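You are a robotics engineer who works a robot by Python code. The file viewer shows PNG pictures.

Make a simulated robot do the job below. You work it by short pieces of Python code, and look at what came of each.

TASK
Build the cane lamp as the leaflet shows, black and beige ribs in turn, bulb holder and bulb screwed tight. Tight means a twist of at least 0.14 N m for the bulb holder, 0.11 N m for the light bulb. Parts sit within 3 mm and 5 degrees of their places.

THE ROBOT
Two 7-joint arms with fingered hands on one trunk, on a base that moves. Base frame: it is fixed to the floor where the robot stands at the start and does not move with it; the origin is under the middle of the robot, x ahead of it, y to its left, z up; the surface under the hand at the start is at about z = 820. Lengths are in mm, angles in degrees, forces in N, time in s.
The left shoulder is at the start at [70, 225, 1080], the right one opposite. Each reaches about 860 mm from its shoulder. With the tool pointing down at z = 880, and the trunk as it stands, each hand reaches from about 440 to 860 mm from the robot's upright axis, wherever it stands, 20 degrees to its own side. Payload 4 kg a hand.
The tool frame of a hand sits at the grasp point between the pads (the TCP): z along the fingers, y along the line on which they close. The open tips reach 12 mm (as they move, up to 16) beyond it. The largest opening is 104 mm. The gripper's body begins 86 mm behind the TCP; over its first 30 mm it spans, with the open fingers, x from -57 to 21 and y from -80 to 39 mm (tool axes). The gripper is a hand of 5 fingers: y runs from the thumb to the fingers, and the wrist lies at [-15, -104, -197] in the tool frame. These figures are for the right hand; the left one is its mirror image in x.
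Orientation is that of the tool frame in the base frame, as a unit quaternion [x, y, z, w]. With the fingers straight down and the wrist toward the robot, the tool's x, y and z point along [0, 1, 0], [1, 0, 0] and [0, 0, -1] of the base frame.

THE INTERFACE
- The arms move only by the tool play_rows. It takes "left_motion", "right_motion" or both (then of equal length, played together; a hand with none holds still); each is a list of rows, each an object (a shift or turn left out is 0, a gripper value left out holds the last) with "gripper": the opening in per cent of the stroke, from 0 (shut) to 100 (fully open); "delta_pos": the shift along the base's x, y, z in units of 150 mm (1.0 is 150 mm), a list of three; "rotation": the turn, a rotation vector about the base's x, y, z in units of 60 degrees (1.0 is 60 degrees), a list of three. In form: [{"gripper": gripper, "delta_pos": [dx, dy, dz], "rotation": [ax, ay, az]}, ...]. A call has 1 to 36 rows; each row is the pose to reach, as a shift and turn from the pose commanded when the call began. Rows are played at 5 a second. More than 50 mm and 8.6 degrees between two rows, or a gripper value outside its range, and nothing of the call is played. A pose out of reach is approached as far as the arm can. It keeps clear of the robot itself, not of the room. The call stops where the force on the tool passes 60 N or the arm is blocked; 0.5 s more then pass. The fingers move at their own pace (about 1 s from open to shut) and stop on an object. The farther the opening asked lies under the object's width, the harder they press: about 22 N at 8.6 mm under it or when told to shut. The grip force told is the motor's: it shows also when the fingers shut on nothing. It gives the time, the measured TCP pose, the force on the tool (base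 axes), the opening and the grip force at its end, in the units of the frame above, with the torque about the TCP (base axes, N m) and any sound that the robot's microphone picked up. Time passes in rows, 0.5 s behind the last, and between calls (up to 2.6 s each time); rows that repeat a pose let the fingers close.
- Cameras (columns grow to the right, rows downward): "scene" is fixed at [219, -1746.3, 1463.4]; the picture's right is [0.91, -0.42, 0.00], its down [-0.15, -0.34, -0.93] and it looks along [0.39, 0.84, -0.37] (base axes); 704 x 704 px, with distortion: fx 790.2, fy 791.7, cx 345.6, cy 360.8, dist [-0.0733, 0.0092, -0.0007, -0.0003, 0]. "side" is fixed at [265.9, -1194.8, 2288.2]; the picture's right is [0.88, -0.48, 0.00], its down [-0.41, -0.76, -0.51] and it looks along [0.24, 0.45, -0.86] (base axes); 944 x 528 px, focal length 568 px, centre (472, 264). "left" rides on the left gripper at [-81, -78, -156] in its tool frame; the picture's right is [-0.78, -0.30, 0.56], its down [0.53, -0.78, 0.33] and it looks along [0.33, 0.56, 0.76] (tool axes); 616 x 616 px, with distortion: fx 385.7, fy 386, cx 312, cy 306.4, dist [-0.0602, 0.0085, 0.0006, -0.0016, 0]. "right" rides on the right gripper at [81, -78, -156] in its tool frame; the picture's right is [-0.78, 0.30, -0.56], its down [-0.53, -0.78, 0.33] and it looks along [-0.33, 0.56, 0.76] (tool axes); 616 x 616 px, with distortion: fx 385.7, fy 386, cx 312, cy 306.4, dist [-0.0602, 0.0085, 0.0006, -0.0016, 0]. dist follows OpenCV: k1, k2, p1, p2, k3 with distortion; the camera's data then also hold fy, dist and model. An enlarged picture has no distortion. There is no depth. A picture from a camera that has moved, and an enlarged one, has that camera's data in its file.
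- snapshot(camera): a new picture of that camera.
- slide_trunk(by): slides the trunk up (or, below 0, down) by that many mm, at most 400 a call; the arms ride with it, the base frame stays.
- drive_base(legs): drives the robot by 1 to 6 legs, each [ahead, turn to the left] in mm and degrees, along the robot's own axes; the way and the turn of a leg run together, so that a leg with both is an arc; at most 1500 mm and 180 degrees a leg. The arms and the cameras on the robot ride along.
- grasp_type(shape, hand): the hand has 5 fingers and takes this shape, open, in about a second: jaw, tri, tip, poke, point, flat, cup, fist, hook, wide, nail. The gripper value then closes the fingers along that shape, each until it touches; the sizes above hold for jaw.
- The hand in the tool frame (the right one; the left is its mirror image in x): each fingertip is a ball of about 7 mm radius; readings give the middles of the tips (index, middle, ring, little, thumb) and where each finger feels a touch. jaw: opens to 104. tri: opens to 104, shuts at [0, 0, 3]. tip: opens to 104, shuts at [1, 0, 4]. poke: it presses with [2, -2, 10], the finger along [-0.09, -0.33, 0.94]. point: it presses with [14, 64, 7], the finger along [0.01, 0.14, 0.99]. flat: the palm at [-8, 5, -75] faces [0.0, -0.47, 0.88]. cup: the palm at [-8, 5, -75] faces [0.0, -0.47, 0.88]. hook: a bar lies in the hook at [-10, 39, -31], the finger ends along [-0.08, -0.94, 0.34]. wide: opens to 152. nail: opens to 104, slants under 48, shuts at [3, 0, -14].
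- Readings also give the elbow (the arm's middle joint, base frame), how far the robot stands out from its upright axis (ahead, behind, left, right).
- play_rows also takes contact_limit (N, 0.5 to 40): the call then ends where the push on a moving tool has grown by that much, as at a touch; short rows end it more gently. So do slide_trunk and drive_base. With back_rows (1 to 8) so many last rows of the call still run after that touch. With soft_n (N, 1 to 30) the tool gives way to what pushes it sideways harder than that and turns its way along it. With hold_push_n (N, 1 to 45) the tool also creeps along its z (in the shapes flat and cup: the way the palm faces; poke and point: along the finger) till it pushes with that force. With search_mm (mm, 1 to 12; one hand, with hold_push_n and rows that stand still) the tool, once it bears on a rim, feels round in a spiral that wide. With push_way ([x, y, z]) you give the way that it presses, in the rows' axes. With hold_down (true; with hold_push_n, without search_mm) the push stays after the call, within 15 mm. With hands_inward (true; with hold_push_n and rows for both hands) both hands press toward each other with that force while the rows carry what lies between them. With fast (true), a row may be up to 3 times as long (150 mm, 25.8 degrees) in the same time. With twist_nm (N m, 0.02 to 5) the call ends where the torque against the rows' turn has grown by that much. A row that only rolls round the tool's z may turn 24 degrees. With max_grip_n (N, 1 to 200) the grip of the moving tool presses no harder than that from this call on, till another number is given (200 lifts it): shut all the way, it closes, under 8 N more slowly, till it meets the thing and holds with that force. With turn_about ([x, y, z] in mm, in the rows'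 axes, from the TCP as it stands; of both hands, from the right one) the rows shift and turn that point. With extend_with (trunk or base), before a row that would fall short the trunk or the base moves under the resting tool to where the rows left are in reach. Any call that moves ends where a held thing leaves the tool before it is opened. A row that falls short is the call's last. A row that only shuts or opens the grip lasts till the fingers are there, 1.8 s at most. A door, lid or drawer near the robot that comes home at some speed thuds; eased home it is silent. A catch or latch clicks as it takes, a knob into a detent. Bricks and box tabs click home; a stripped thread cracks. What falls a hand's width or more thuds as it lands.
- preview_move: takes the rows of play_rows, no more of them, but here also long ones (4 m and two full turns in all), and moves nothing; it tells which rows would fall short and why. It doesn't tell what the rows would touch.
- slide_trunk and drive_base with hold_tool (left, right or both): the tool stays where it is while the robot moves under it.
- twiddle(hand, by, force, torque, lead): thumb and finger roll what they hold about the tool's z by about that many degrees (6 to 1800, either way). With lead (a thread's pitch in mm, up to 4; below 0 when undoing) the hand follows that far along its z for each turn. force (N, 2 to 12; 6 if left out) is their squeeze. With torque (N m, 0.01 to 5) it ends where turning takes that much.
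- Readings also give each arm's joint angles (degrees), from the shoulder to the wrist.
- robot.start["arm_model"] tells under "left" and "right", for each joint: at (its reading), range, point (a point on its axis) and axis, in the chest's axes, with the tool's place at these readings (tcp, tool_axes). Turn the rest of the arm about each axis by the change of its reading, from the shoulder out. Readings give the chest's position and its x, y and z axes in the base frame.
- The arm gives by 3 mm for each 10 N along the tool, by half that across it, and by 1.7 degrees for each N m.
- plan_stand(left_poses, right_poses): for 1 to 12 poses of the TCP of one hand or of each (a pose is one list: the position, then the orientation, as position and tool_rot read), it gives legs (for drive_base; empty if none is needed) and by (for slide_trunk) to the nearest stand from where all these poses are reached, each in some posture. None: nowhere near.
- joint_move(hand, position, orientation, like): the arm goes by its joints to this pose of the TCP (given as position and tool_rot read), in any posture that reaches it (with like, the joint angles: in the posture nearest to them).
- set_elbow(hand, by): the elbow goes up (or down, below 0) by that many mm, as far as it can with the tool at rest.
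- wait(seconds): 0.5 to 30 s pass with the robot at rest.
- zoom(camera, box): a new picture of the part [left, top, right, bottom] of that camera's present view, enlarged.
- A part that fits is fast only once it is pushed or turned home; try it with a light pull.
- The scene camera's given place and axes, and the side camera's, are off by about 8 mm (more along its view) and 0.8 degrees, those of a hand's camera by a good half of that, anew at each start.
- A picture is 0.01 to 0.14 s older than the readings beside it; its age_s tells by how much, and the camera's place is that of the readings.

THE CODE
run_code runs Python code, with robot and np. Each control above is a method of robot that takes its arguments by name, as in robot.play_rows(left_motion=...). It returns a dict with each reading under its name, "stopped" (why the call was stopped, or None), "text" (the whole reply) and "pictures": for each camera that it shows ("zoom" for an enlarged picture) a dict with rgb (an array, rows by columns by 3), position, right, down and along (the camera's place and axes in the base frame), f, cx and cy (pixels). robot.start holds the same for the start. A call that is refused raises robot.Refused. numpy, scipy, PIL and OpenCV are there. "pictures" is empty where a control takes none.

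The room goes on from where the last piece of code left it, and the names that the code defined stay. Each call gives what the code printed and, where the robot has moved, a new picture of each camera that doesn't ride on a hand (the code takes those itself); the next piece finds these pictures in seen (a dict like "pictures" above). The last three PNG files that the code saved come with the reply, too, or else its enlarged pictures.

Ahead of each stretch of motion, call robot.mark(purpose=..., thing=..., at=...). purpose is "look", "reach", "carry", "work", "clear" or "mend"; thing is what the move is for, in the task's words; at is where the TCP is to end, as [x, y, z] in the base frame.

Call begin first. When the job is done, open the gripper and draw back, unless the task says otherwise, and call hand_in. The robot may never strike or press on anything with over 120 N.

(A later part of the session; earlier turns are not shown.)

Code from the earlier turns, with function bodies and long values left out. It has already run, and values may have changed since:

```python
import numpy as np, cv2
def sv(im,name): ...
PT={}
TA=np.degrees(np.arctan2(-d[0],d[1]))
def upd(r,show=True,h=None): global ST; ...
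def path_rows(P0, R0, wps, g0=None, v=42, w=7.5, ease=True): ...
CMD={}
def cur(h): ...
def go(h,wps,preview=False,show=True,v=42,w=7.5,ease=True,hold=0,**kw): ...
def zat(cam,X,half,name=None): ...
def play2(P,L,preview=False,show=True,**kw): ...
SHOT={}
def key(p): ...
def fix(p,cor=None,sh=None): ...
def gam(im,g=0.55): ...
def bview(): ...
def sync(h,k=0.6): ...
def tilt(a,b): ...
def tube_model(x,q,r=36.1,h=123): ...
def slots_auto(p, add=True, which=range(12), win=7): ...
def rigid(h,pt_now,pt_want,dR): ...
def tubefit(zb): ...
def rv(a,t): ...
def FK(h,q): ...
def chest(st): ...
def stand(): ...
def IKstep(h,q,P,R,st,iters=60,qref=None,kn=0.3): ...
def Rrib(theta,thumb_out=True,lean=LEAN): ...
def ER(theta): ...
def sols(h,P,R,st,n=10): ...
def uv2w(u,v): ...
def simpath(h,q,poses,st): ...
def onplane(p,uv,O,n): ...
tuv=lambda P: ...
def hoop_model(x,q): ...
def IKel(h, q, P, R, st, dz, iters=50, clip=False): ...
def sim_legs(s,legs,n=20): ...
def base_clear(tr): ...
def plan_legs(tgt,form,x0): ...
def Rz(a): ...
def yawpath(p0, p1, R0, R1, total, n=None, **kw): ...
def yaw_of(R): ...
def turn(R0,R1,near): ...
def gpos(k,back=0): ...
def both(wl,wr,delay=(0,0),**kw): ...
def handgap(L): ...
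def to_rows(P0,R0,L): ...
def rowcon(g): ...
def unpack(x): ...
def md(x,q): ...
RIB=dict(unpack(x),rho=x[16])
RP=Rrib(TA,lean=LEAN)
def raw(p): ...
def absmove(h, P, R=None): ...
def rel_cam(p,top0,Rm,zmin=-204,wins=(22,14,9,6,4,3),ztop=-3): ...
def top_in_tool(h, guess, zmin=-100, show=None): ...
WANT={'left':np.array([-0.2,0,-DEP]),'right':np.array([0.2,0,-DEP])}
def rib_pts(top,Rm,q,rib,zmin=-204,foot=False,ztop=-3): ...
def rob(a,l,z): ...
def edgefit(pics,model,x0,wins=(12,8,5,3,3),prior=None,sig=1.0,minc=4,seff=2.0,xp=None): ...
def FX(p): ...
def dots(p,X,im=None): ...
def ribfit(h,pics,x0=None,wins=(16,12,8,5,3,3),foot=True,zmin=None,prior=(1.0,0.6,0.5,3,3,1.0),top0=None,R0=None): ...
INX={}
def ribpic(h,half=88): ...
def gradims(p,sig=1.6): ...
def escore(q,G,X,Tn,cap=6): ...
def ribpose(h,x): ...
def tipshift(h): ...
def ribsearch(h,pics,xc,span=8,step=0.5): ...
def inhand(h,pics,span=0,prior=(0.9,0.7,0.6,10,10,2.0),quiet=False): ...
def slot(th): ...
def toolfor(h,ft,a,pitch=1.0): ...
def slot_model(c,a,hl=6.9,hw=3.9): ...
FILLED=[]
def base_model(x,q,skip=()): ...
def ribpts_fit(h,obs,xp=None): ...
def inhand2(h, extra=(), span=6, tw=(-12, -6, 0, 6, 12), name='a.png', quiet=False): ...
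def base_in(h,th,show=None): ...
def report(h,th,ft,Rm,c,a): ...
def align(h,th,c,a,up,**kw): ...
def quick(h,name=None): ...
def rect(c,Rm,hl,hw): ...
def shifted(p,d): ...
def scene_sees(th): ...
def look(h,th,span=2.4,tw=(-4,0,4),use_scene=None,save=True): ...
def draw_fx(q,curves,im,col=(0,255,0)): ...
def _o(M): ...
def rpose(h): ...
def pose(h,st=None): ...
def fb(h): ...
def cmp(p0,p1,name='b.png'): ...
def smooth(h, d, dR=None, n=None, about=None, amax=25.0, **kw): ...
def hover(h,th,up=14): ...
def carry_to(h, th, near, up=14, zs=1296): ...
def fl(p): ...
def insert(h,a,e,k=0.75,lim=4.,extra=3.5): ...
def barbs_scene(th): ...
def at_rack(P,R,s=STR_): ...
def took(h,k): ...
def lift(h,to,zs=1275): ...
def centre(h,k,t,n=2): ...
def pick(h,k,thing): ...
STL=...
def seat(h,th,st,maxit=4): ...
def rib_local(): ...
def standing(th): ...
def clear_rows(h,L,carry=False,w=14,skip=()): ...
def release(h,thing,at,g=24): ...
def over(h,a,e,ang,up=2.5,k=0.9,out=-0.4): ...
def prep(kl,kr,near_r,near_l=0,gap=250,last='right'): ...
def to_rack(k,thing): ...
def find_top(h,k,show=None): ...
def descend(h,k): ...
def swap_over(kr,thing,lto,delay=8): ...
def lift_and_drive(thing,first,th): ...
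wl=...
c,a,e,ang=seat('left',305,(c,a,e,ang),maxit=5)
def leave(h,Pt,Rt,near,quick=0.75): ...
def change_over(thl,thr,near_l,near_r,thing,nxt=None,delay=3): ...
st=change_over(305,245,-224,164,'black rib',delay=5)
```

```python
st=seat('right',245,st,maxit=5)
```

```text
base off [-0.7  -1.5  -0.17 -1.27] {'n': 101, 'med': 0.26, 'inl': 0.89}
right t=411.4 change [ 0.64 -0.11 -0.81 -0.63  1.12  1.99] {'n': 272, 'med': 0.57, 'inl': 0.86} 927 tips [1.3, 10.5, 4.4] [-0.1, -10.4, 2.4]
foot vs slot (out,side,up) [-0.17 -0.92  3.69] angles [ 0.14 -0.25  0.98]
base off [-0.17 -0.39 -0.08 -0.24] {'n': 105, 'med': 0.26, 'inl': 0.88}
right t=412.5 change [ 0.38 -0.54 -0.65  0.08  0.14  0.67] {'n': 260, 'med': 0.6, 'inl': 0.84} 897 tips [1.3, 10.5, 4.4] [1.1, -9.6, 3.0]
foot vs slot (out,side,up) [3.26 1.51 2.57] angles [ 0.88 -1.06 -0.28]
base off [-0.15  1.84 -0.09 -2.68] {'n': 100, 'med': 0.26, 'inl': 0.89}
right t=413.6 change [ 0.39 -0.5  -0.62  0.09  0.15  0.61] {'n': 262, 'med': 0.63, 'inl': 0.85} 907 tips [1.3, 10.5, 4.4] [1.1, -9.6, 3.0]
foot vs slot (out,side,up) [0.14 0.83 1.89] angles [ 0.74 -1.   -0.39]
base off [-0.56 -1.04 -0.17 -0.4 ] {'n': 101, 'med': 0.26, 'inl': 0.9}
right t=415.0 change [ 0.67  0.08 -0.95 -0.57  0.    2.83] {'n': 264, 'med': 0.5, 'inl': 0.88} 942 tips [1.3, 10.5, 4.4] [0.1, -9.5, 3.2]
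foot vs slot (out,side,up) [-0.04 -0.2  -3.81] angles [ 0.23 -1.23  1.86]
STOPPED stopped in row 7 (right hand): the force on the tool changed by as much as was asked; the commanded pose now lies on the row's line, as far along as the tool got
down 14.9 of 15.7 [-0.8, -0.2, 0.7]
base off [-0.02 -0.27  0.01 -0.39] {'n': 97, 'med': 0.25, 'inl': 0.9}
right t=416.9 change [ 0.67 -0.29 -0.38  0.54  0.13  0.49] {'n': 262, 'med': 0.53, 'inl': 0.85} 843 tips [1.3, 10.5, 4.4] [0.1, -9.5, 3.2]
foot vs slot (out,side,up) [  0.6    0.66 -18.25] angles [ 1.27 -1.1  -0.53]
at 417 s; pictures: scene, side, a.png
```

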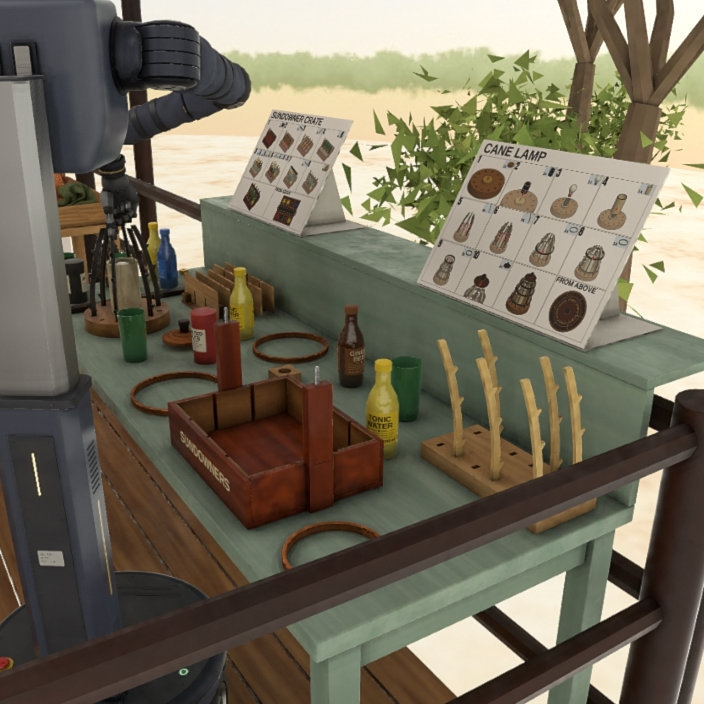

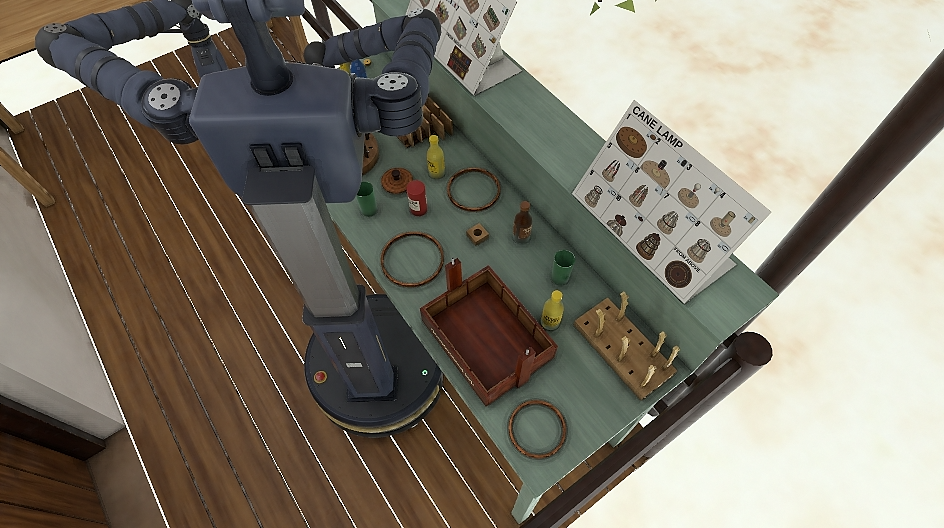

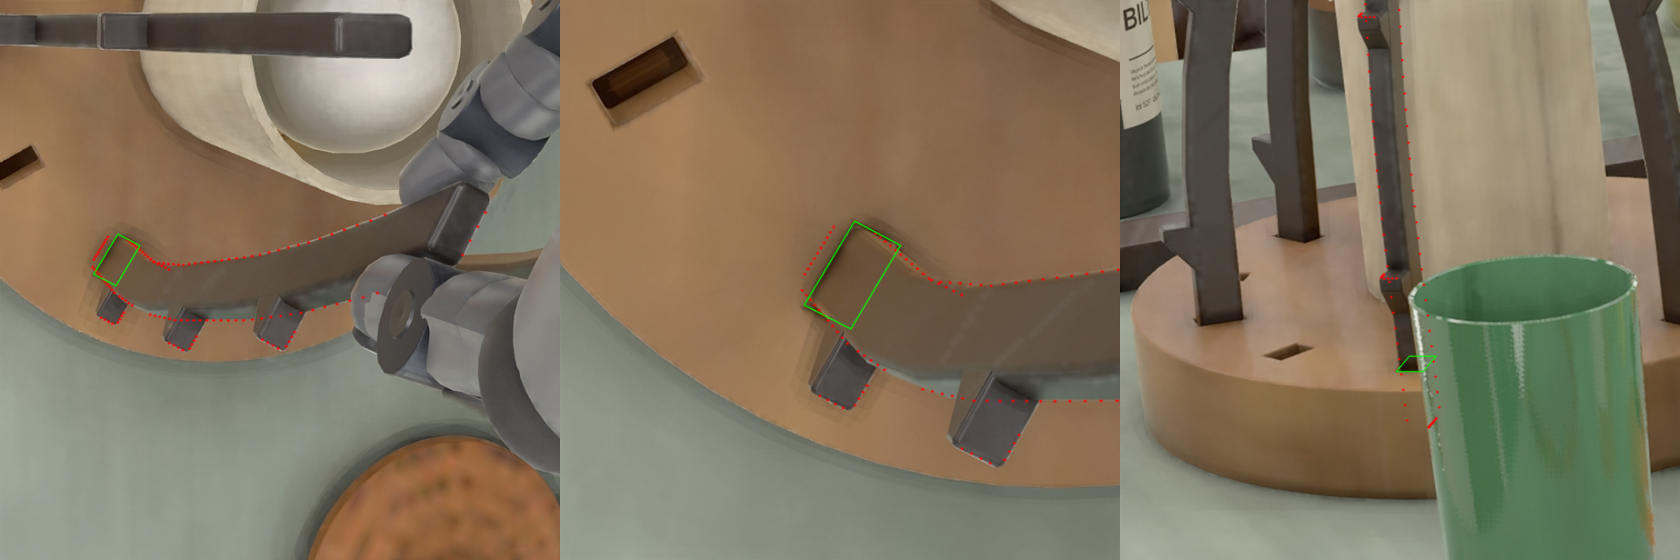

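```python
FILLED.append(245)
P,L=prep('F1','F5',-164,gap=170); r=play2(P,L,preview=True)
if 'every row' in r['text']:
    release('right','black rib',L['right'][-1][0],24); r=play2(P,L)
    sv(np.hstack([barbs_scene(245),barbs_scene(305)]),'a.png')
```

```text
gap 56 (np.float64(31.1), 1000000000.0) (np.float64(15.8), 1000000000.0)
26 rows; every row is in reach
left fingertips at the last pose, as now bent (base frame): [[530.0, 116.0, 1102.0], [540.0, 117.0, 1159.0], [555.0, 115.0, 1166.0], [567.0, 111.0, 1173.0], [535.0, 153.0, 1118.0]]
right fingertips at the last pose, as now bent (base frame): [[709.0, 100.0, 1104.0], [698.0, 89.0, 1167.0], [681.0, 92.0, 1174.0], [669.0, 92.0, 1178.0], [710.0, 119.0, 1113.0]]
opened 23.9 [0.1, -0.7, -0.1] [490.6, 119.3, 1054.9] [0.3, 18.7, 4.3] [0.2, -21.2, 3.3]
time: 424.1 | left_position: [532.7, 132.0, 1113.1] | left_tool_rot: [0.979, -0.066, 0.011, -0.195] | left_wrist_force: [0.5, -0.5, 1.1] | left_moment: [-0.01, 0.01, 0.01] | left_grip_width: 23.6 | left_grasp_force: 0.1 | left_joint angles: [88.2, 8.8, -108.0, 79.4, 106.9, -72.7, -95.6] | right_position: [707.3, 108.9, 1111.4] | right_tool_rot: [0.979, -0.065, 0.012, -0.193] | right_wrist_force: [0.2, -0.3, 0.2] | right_moment: [0.01, -0.02, 0.0] | right_grip_width: 24.2 | right_grasp_force: 0.1 | right_joint angles: [78.5, 31.5, -92.4, 82.1, -90.8, 92.8, 32.6] | left joints allow a turn about the tool's z of: [110.0, -210.0] | right joints allow a turn about the tool's z of: [130.0, -140.0] | robot x, y, heading: [313.9, -309.2, 64.1]
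245 rise, tilts, shift [ 0.76  0.9   0.18 -0.31] {'n': 116, 'med': 0.24, 'inl': 0.78}
305 rise, tilts, shift [ 0.6  -0.35  0.22 -0.08] {'n': 114, 'med': 0.28, 'inl': 0.97}
at 424 s; pictures: scene, side, a.png
```

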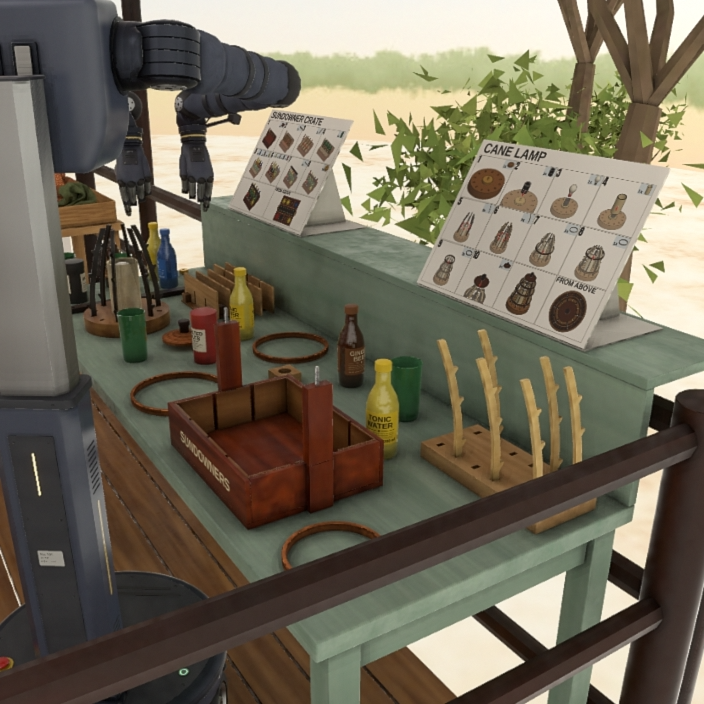

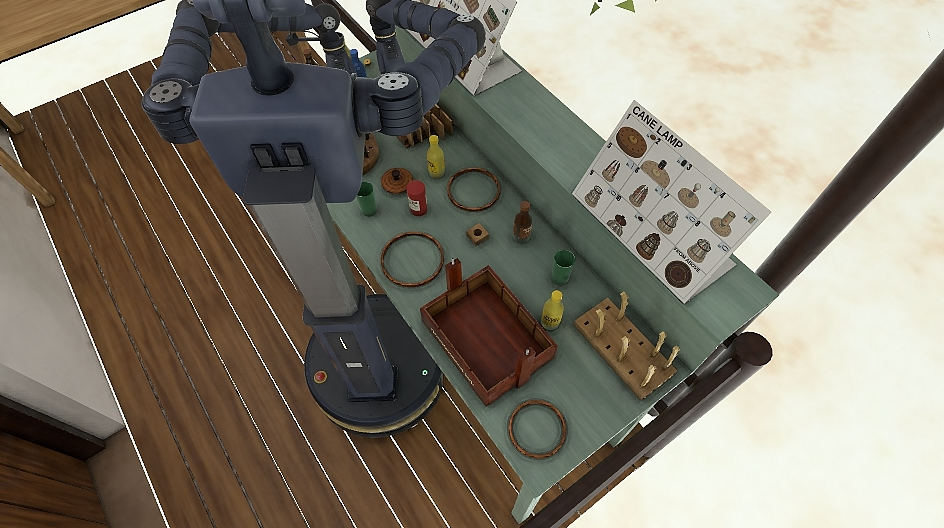

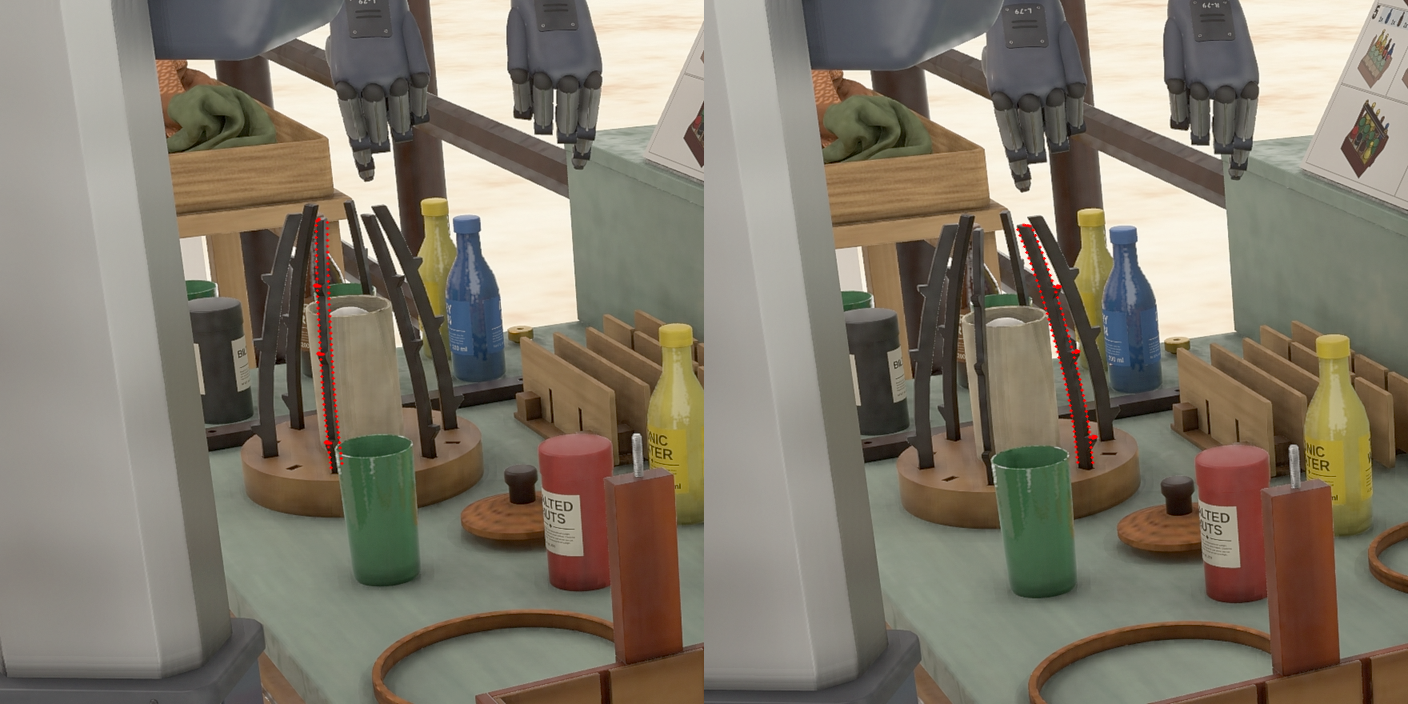

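```python
WANT['left']=np.array([-0.6,0,-8.5]); WANT['right']=np.array([0.5,0,-8.5])
def pick2(kl,kr,thing):
    W={}; K={'left':kl,'right':kr}
    for h,k in K.items():
        top=find_top(h,k,show='b.png' if h=='left' else 'c.png'); G=top-RP@WANT[h]+(1.5 if h=='left' else 0)*RP[:,2]; off=(pose(h)[0]-G)@RP
        W[h]=([dict(absmove(h,G-36*RP[:,2],RP),v=26,blend=10)] if np.hypot(off[0],off[1])>5 else [])+[dict(absmove(h,G,RP),v=15)]
    robot.mark(purpose='reach',thing=thing,at=fl(gpos(kl)))
    P,L=both(W['left'],W['right']); print('gap',handgap(L)); r=play2(P,L,show=False)
    if r['stopped']: return False
    for i in range(3):
        E={h:top_in_tool(h,PT[k])-WANT[h] for h,k in K.items()}
        bad={h:not(abs(e[0])<1.2 and abs(e[1])<2.6 and abs(e[2])<2.6) for h,e in E.items()}
        if not any(bad.values()): break
        if i==2: print('NOT CENTRED'); return False
        mot={}
        for h in K:
            if bad[h]:
                P0,R0=cur(h); L=path_rows(P0,R0,[dict(p=P0+R0@E[h])],ease=False)[-1:]; mot[h+'_motion']=to_rows(P0,R0,L); CMD[h]=L[-1][:2]
        r=robot.play_rows(**mot); upd(r,False)
    r=robot.play_rows(left_motion=[{'gripper':0}]*2,right_motion=[{'gripper':0}]*2,max_grip_n=7); upd(r,False)
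    ims=[]
    for h,k in K.items(): took(h,k); ims.append(cv2.imread('a.png')[:,:,::-1])
    sv(np.hstack(ims),'a.png'); return True
r=to_rack('F1','beige rib'); print(pose('left')[0]-gpos('F1',70))
if not r['stopped']: ok=pick2('F1','F5','beige rib')
```

```text
[[-453.9, 41.1], [60.0, -116.1]] err [0. 0.] clear (53, 65)
None (302.8, -699.9, -10.2, 1447.1)
[-7.11 19.87  1.81]
left F1 top off [-0.23 -0.42 -0.09 -0.05] {'n': 104, 'med': 0.75, 'inl': 0.71}
right F5 top off [-0.62  0.45  0.03 -0.08] {'n': 105, 'med': 0.68, 'inl': 0.88}
gap 55
left top in tool [-0.72  1.06 -7.92] {'n': 87, 'med': 0.87, 'inl': 0.9}
right top in tool [ 1.35  0.62 -6.36] {'n': 92, 'med': 0.51, 'inl': 0.84}
left top in tool [-0.04 -0.67 -7.37] {'n': 79, 'med': 0.46, 'inl': 0.85}
tips [-2.3, 8.8, 3.9] [0.2, -13.1, 2.8] width 6.1 force 6.9 [[-1.7, 3.8, 4.2], None, None, None, [0.2, -8.0, 2.9]]
right top in tool [ 1.85 -0.13 -5.51] {'n': 85, 'med': 0.32, 'inl': 0.85}
tips [1.8, 10.8, 4.0] [0.2, -11.7, 2.1] width 8.8 force 6.8 [[1.3, 5.7, 3.9], None, None, None, [1.0, -6.3, 2.8]]
at 435 s; pictures: scene, side, b.png, c.png, a.png
```

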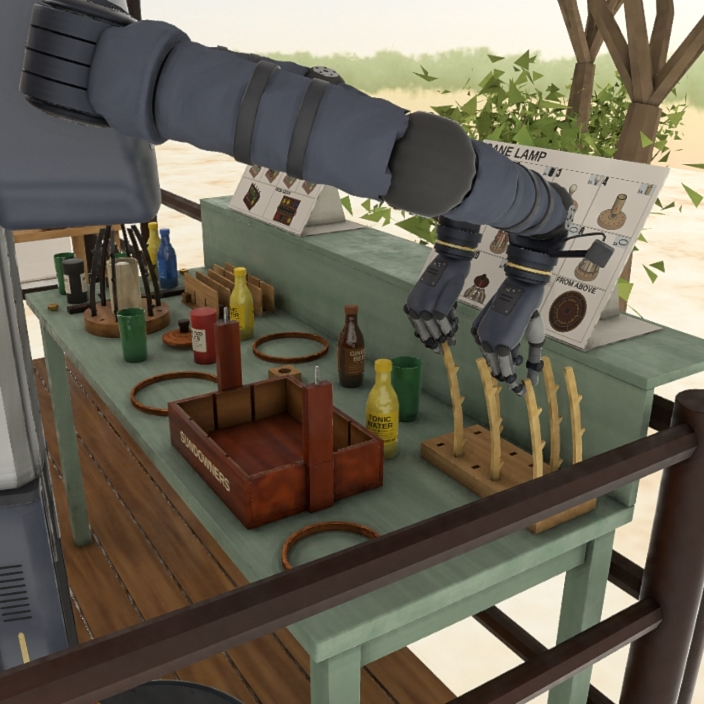

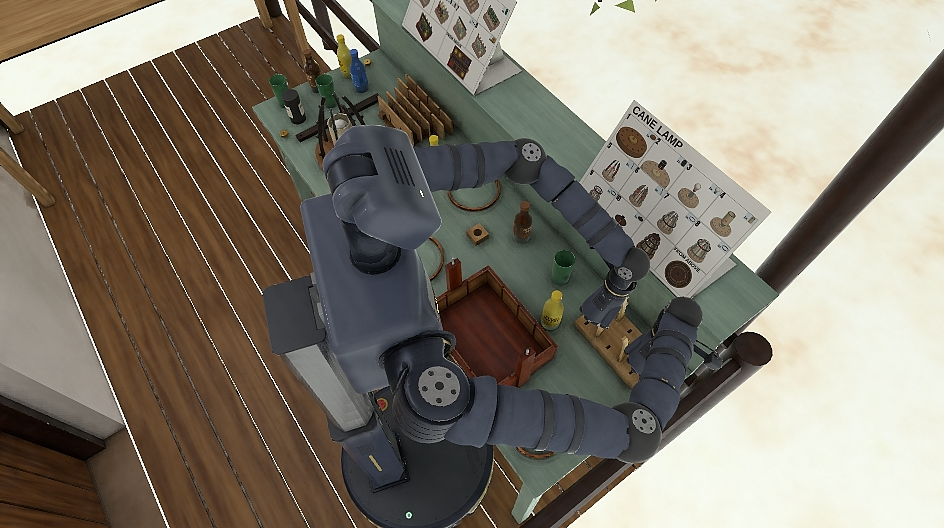

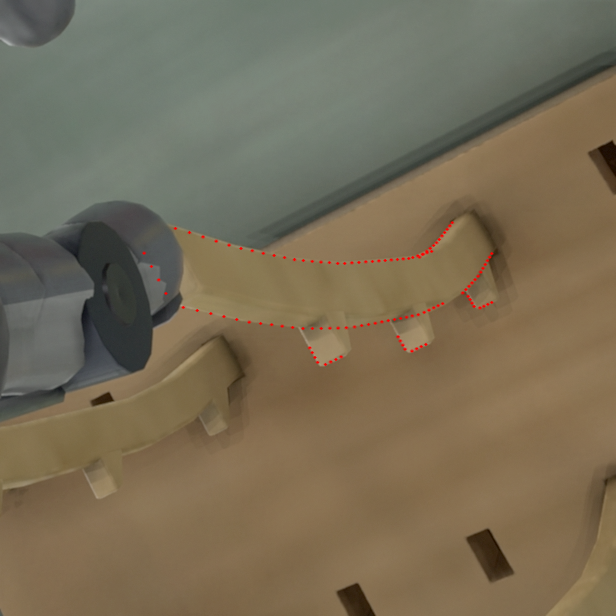

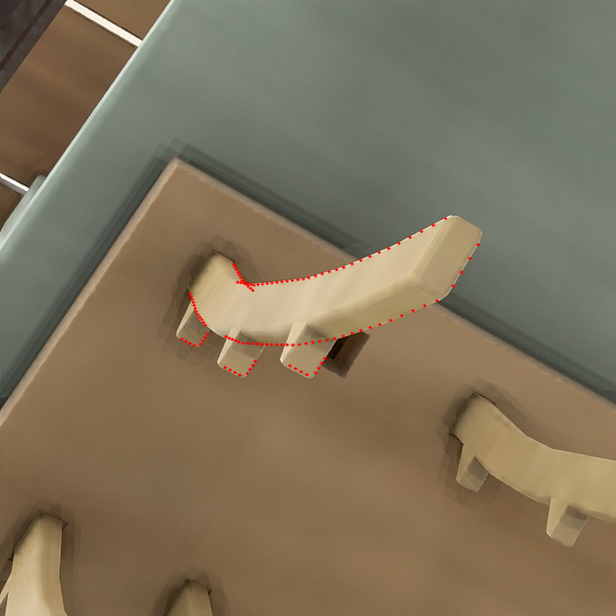

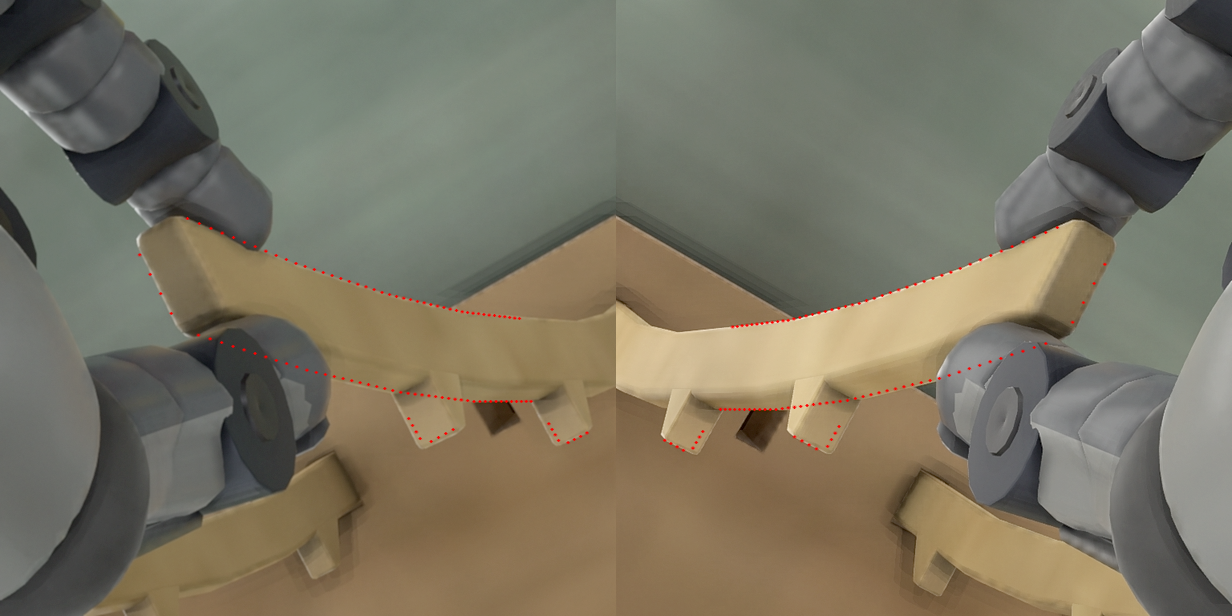

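```python
def ribmod(x):
    rb=dict(RIB); rb['a']=RIB['a']+x[0]; rb['b']=RIB['b']+x[1]; rb['bo']=RIB['bo']+x[2]; rb['bb']=RIB['bb']+x[3]; rb['bz']=RIB['bz']+x[4]; return rb
ims=[]
for cam,k,hf in (('left','F1',80),('right','F5',80),('left','F3',80),('right','B5',80),('scene','F1',125),('scene','F3',125)):
    p=zat(cam,PT[k]+[22,0,-55 if cam!='scene' else -105],hf); SHOT.pop(key(p),None)
    md=lambda x,q:rib_pts(PT[k]+[x[0],x[1],0],Rz(TA)@tilt(x[2],x[3]),q,ribmod(x[4:]))
    x,inf=edgefit([p],md,np.zeros(9),wins=(12,8,5,3,3),prior=np.array([3,3,.5,.5,.5,.3,1,.3,.5]),minc=2); print(cam,k,x,inf)
    ims.append(cv2.resize(dots(p,md(x,fix(p))[0],gam(p['rgb'],0.8)),(560,560)))
sv(np.vstack([np.hstack(ims[:3]),np.hstack(ims[3:])]),'a.png')
```

```text
left F1 [ 2.23 -0.56 -0.32  0.46  0.39 -0.28  0.5   0.25  0.3 ] {'n': 100, 'med': 0.49, 'inl': 0.87}
right F5 [ 1.17  1.11  0.23 -0.01  0.29 -0.09  0.52  0.22  0.23] {'n': 105, 'med': 0.29, 'inl': 0.95}
left F3 [-0.12 -0.8  -0.02 -0.15  0.56  0.09  0.79  0.06  0.1 ] {'n': 71, 'med': 0.48, 'inl': 0.85}
right B5 [ 1.01  1.06 -0.14 -0.17  0.31 -0.1   0.16 -0.02 -0.  ] {'n': 111, 'med': 0.38, 'inl': 0.92}
scene F1 [ 2.51  1.01  0.2   0.52  0.24  0.08  0.19 -0.01  0.11] {'n': 109, 'med': 0.24, 'inl': 0.93}
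scene F3 [-0.7  -0.48 -0.03  0.18  0.23  0.09  0.13 -0.04 -0.14] {'n': 110, 'med': 0.24, 'inl': 0.92}
at 435 s; pictures: a.png
```

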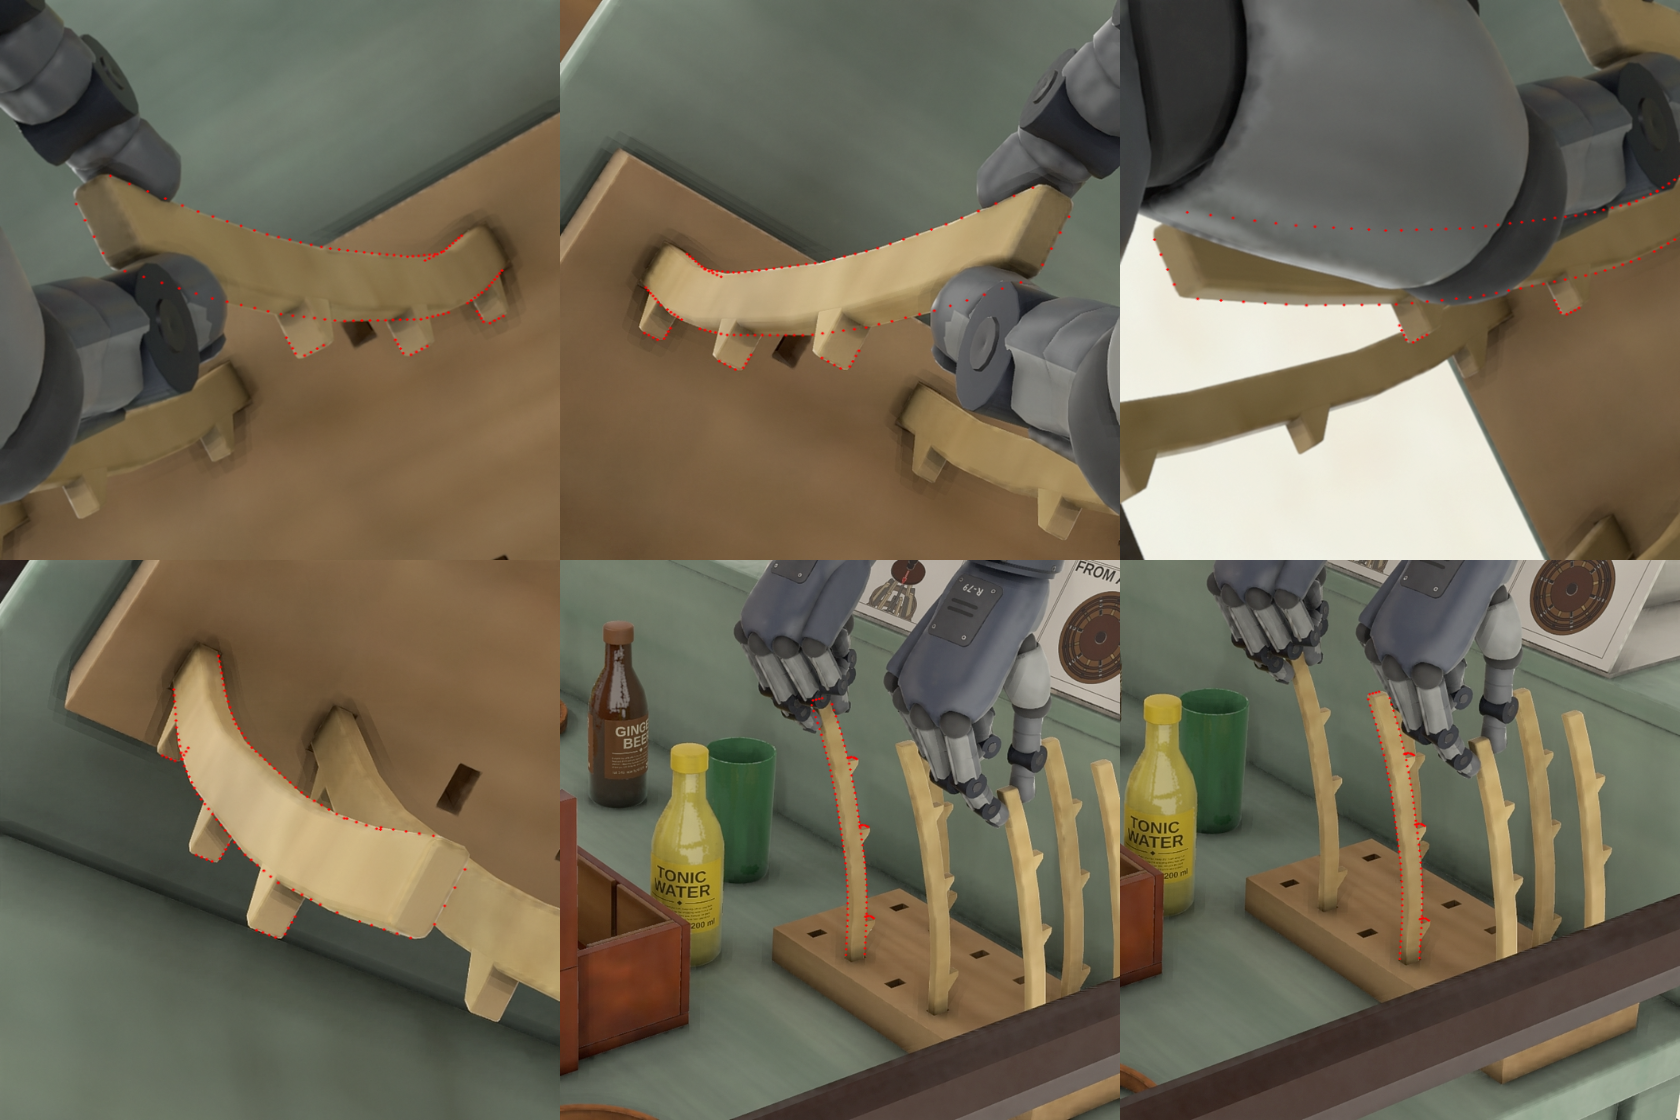

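```python
RIBK=dict(RIB); RIB=ribmod([0.3,0,0.4,0.15,0.1])
took('left','F1'); took('right','F5')
for h,th in (('left',95),('right',335)):
    Pt,Rt=hover(h,th,-22.5); print(h,[clear_rows(h,[(Pt,Rt,None)],True,w=w) for w in (10,24)])
def lift2(thing):
    wl=lift('left',rob(500,150,1293),zs=1290); wr=lift('right',rob(490,-270,1296),zs=1290)
    P,L=both(wl,wr); r=play2(P,L,preview=True)
    if 'every row' not in r['text']: return False
    robot.mark(purpose='carry',thing=thing,at=fl(wl[-1]['p']))
    r=play2(P,L,show=False); print(r['stopped']); ok=not r['stopped']
    for h,n in (('left','a.png'),('right','b.png')):
        top,Rm,ft,p=inhand2(h,name=n); ok&=ft[2]>1068 and np.abs(INX[h][3:]).max()<12
    return ok
ok=lift2('beige rib')
```

```text
left top in tool [ 0.68 -0.23 -7.56] {'n': 79, 'med': 0.4, 'inl': 0.95}
tips [-2.3, 8.8, 3.9] [0.2, -13.1, 2.8] width 6.1 force 6.9 [[-1.7, 3.8, 4.2], None, None, None, [0.2, -8.0, 2.9]]
right top in tool [ 1.16  0.26 -5.67] {'n': 92, 'med': 0.46, 'inl': 0.85}
tips [1.8, 10.8, 4.0] [0.2, -11.7, 2.1] width 8.8 force 6.8 [[1.3, 5.7, 3.9], None, None, None, [1.0, -6.3, 2.8]]
left [(np.float64(6.5), np.float64(11.7)), (np.float64(9.6), np.float64(11.7))]
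right [(np.float64(5.7), np.float64(11.7)), (np.float64(8.8), np.float64(11.7))]
13 rows; every row is in reach
left fingertips at the last pose, as now bent (base frame): [[815.0, -640.0, 1289.0], [806.0, -652.0, 1349.0], [808.0, -667.0, 1356.0], [808.0, -679.0, 1362.0], [836.0, -640.0, 1298.0]]
right fingertips at the last pose, as now bent (base frame): [[730.0, -1056.0, 1291.0], [719.0, -1047.0, 1350.0], [718.0, -1030.0, 1358.0], [714.0, -1019.0, 1364.0], [750.0, -1051.0, 1301.0]]
None
left t=439.2 change [ 1.02  2.23  0.42 -0.5  -0.38  1.65] {'n': 116, 'med': 0.27, 'inl': 0.95} 664 foot [ 869.45 -634.61 1076.55] tips [-2.1, 9.9, 5.0] [-2.0, -12.8, 3.5]
right t=439.2 change [ 0.39 -0.56  0.47  0.07 -1.27  0.53] {'n': 118, 'med': 0.48, 'inl': 0.93} 663 foot [  786.71 -1046.86  1079.73] tips [0.6, 9.4, 3.7] [1.5, -12.0, 2.9]
at 439 s; pictures: scene, side, a.png, b.png
```

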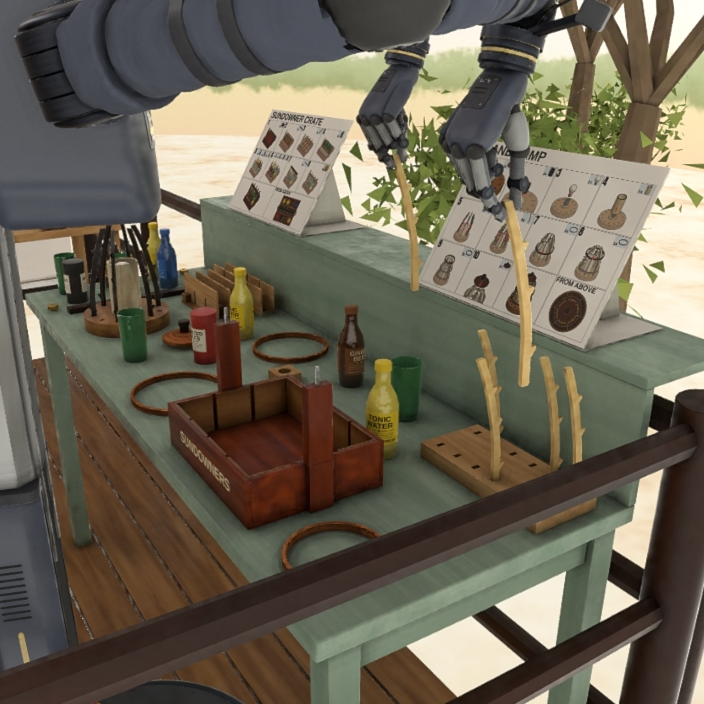

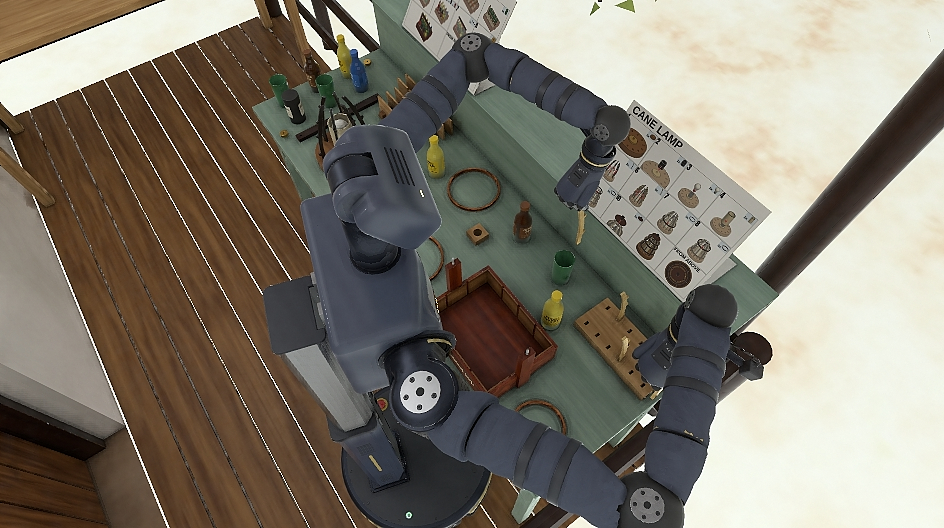

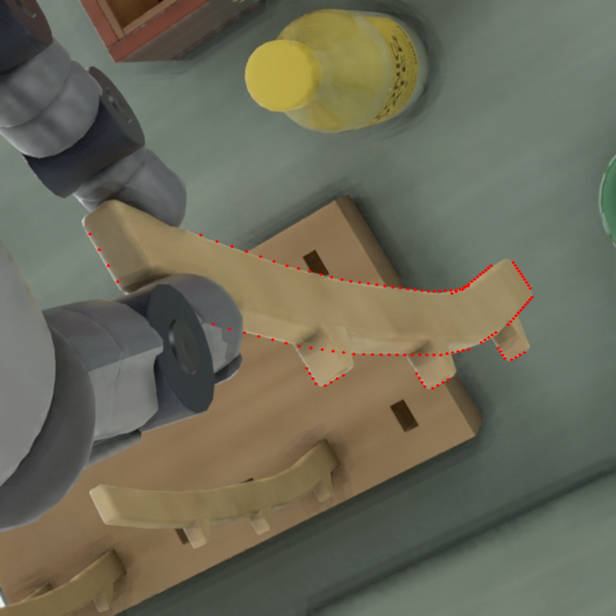

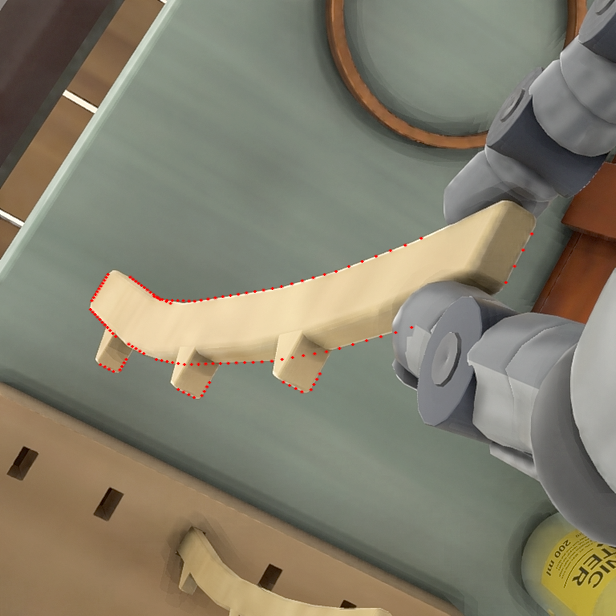

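```python
def to_lamp(thing,first,th):
    legs=plan_legs(STL,lambda x,d:[[-60,x[0]],[x[1],d-x[0]]],[115,440])
    if min(base_clear(sim_legs(stand(),legs)))<38: return False
    robot.mark(purpose='carry',thing=thing,at=fl(hover(first,th)[0]))
    r=robot.drive_base(legs=legs); CMD.clear(); upd(r,False); print(r['stopped'],stand())
    inhand2('left',name='b.png'); inhand2('right',name='c.png'); return not r['stopped']
def bring(h,th,near,up=12):
    w=carry_to(h,th,near,up=up,zs=1294); L=path_rows(*cur(h),w); cl=clear_rows(h,L,True); print(cl); r=go(h,w,preview=True)
    if 'every row' not in r['text'] or min(cl)<5: return None
    r=go(h,w,v=34,w=8.2,show=False); print(r['stopped']); inhand2(h,name=None); return look(h,th)
if ok and to_lamp('beige rib','left',95): st=bring('left',95,13)
```

```text
[[-60.0, 114.7], [439.0, -41.0]] err [0. 0.] clear (46, 79)
None (324.3, -317.6, 62.4, 1447.6)
left t=447.2 change [ 1.12  1.13  0.7   0.68 -0.99 -1.03] {'n': 115, 'med': 0.49, 'inl': 0.97} 653 foot [ 425.67  244.06 1077.21] tips [-1.4, 8.8, 4.7] [-0.8, -12.0, 3.9]
right t=447.2 change [ 0.89 -0.64  0.19 -0.33 -0.21  1.18] {'n': 116, 'med': 0.48, 'inl': 0.95} 663 foot [ 795.16   37.29 1077.23] tips [0.6, 9.4, 3.7] [-0.2, -11.7, 3.2]
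(np.float64(14.0), np.float64(17.2))
10 rows; every row is in reach
left fingertips at the last pose, as now bent (base frame): [[507.0, 185.0, 1082.0], [518.0, 176.0, 1144.0], [534.0, 177.0, 1151.0], [546.0, 176.0, 1157.0], [505.0, 204.0, 1090.0]]
None
left t=449.6 change [ 1.2   1.2   0.55  0.69 -1.01 -1.46] {'n': 117, 'med': 0.48, 'inl': 0.96} 660 foot [503.32 233.59 867.92] tips [-1.4, 8.8, 4.7] [-0.8, -12.0, 3.9]
base off [ 0.69 -1.25 -0.13  0.37] {'n': 119, 'med': 0.26, 'inl': 0.95}
left t=449.6 change [ 1.29  1.16  0.08  0.74 -1.02 -1.77] {'n': 198, 'med': 0.49, 'inl': 0.92} 734 tips [-1.4, 8.8, 4.7] [-0.8, -12.0, 3.9]
foot vs slot (out,side,up) [ 1.29 -0.   13.12] angles [ 0.04 -0.06 -0.55]
at 450 s; pictures: scene, side, b.png, c.png, a.png
```

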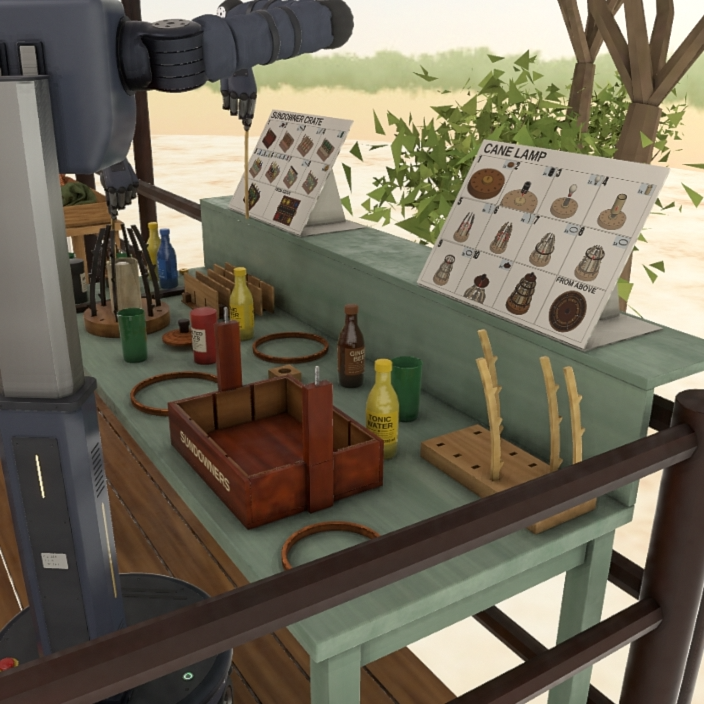

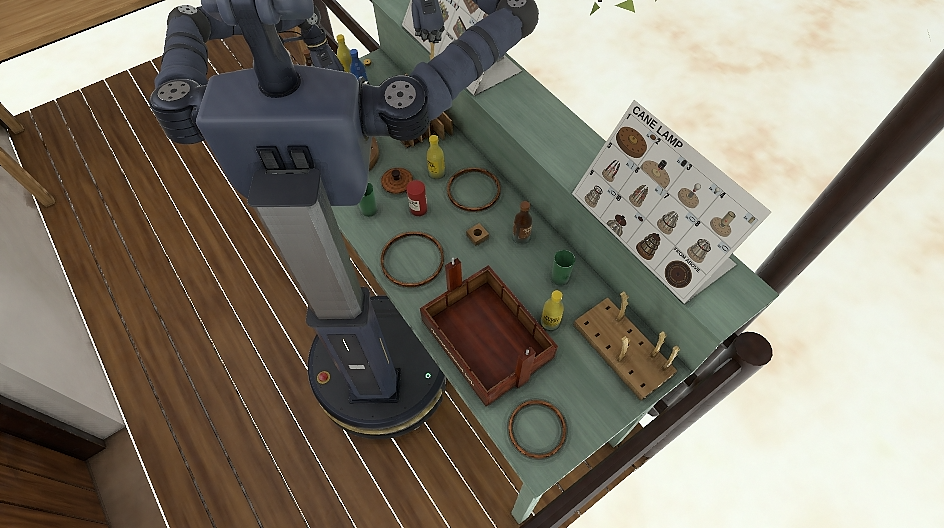

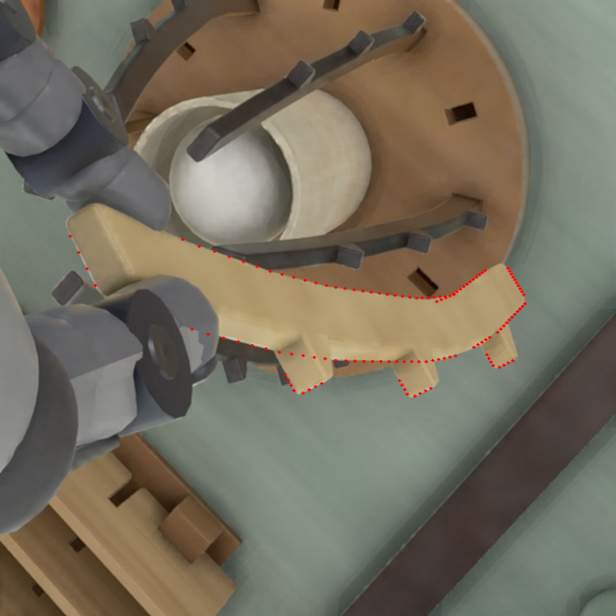

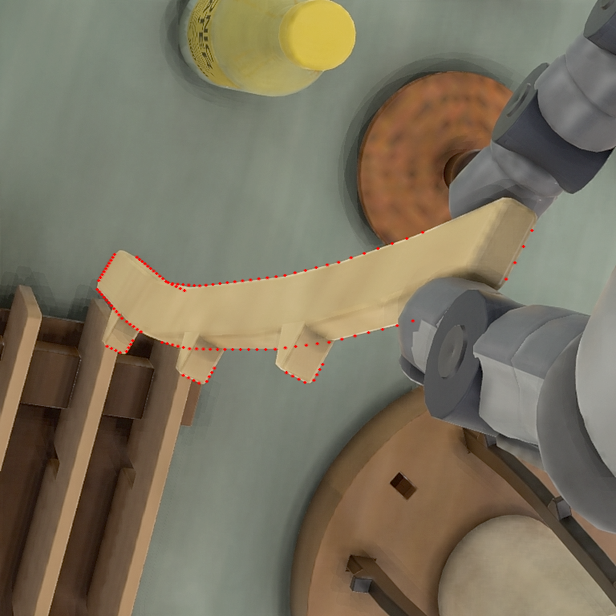

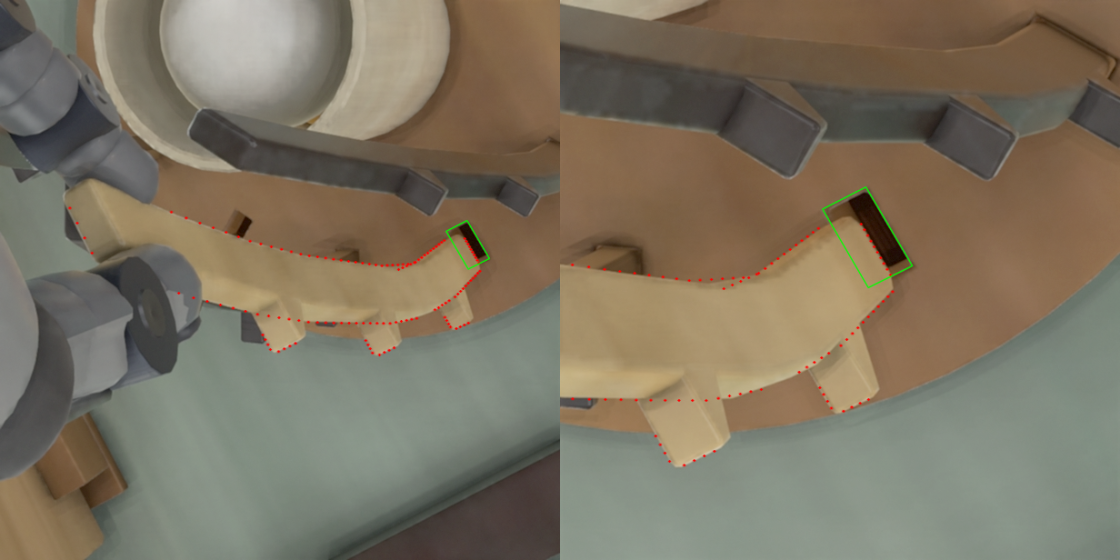

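```python
st=seat('left',95,st,maxit=5)
```

```text
base off [-0.61 -1.01 -0.16 -0.38] {'n': 113, 'med': 0.27, 'inl': 0.93}
left t=451.7 change [ 1.35  1.18 -0.16  1.2  -1.1  -1.73] {'n': 197, 'med': 0.44, 'inl': 0.9} 744 tips [-1.4, 8.8, 4.7] [-0.8, -12.0, 3.9]
foot vs slot (out,side,up) [-0.59  0.92  2.1 ] angles [ 0.52 -0.21 -0.57]
base off [ 0.92 -0.84 -0.12  0.4 ] {'n': 120, 'med': 0.26, 'inl': 0.95}
left t=453.2 change [ 1.42  1.11 -0.49  1.2  -1.13 -1.9 ] {'n': 196, 'med': 0.48, 'inl': 0.91} 723 tips [-1.4, 8.8, 4.7] [-0.8, -12.0, 3.9]
foot vs slot (out,side,up) [ 0.29 -0.37  1.21] angles [ 0.58 -0.21 -0.69]
base off [ 0.8  -0.97 -0.15  0.8 ] {'n': 120, 'med': 0.27, 'inl': 0.93}
left t=454.6 change [ 1.27  1.1  -0.1   1.05 -1.17 -1.04] {'n': 201, 'med': 0.34, 'inl': 0.9} 730 tips [-1.4, 8.8, 4.7] [-0.8, -12.0, 3.9]
foot vs slot (out,side,up) [ 0.09 -0.24 -3.4 ] angles [ 0.39 -0.25  0.16]
STOPPED stopped in row 7 (left hand): the force on the tool changed by as much as was asked; the commanded pose now lies on the row's line, as far along as the tool got
down 16.0 of 16.1 [-0.6, -0.9, 1.3]
base off [ 0.76 -1.16  0.01  1.02] {'n': 113, 'med': 0.26, 'inl': 0.91}
left t=456.8 change [ 0.96  1.07  0.35 -0.43 -1.48  2.  ] {'n': 191, 'med': 0.71, 'inl': 0.75} 678 tips [-1.4, 8.8, 4.7] [-0.5, -12.9, 2.9]
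foot vs slot (out,side,up) [  0.65  -2.46 -18.89] angles [-1.03 -0.57  3.13]
at 457 s; pictures: scene, side, a.png
```

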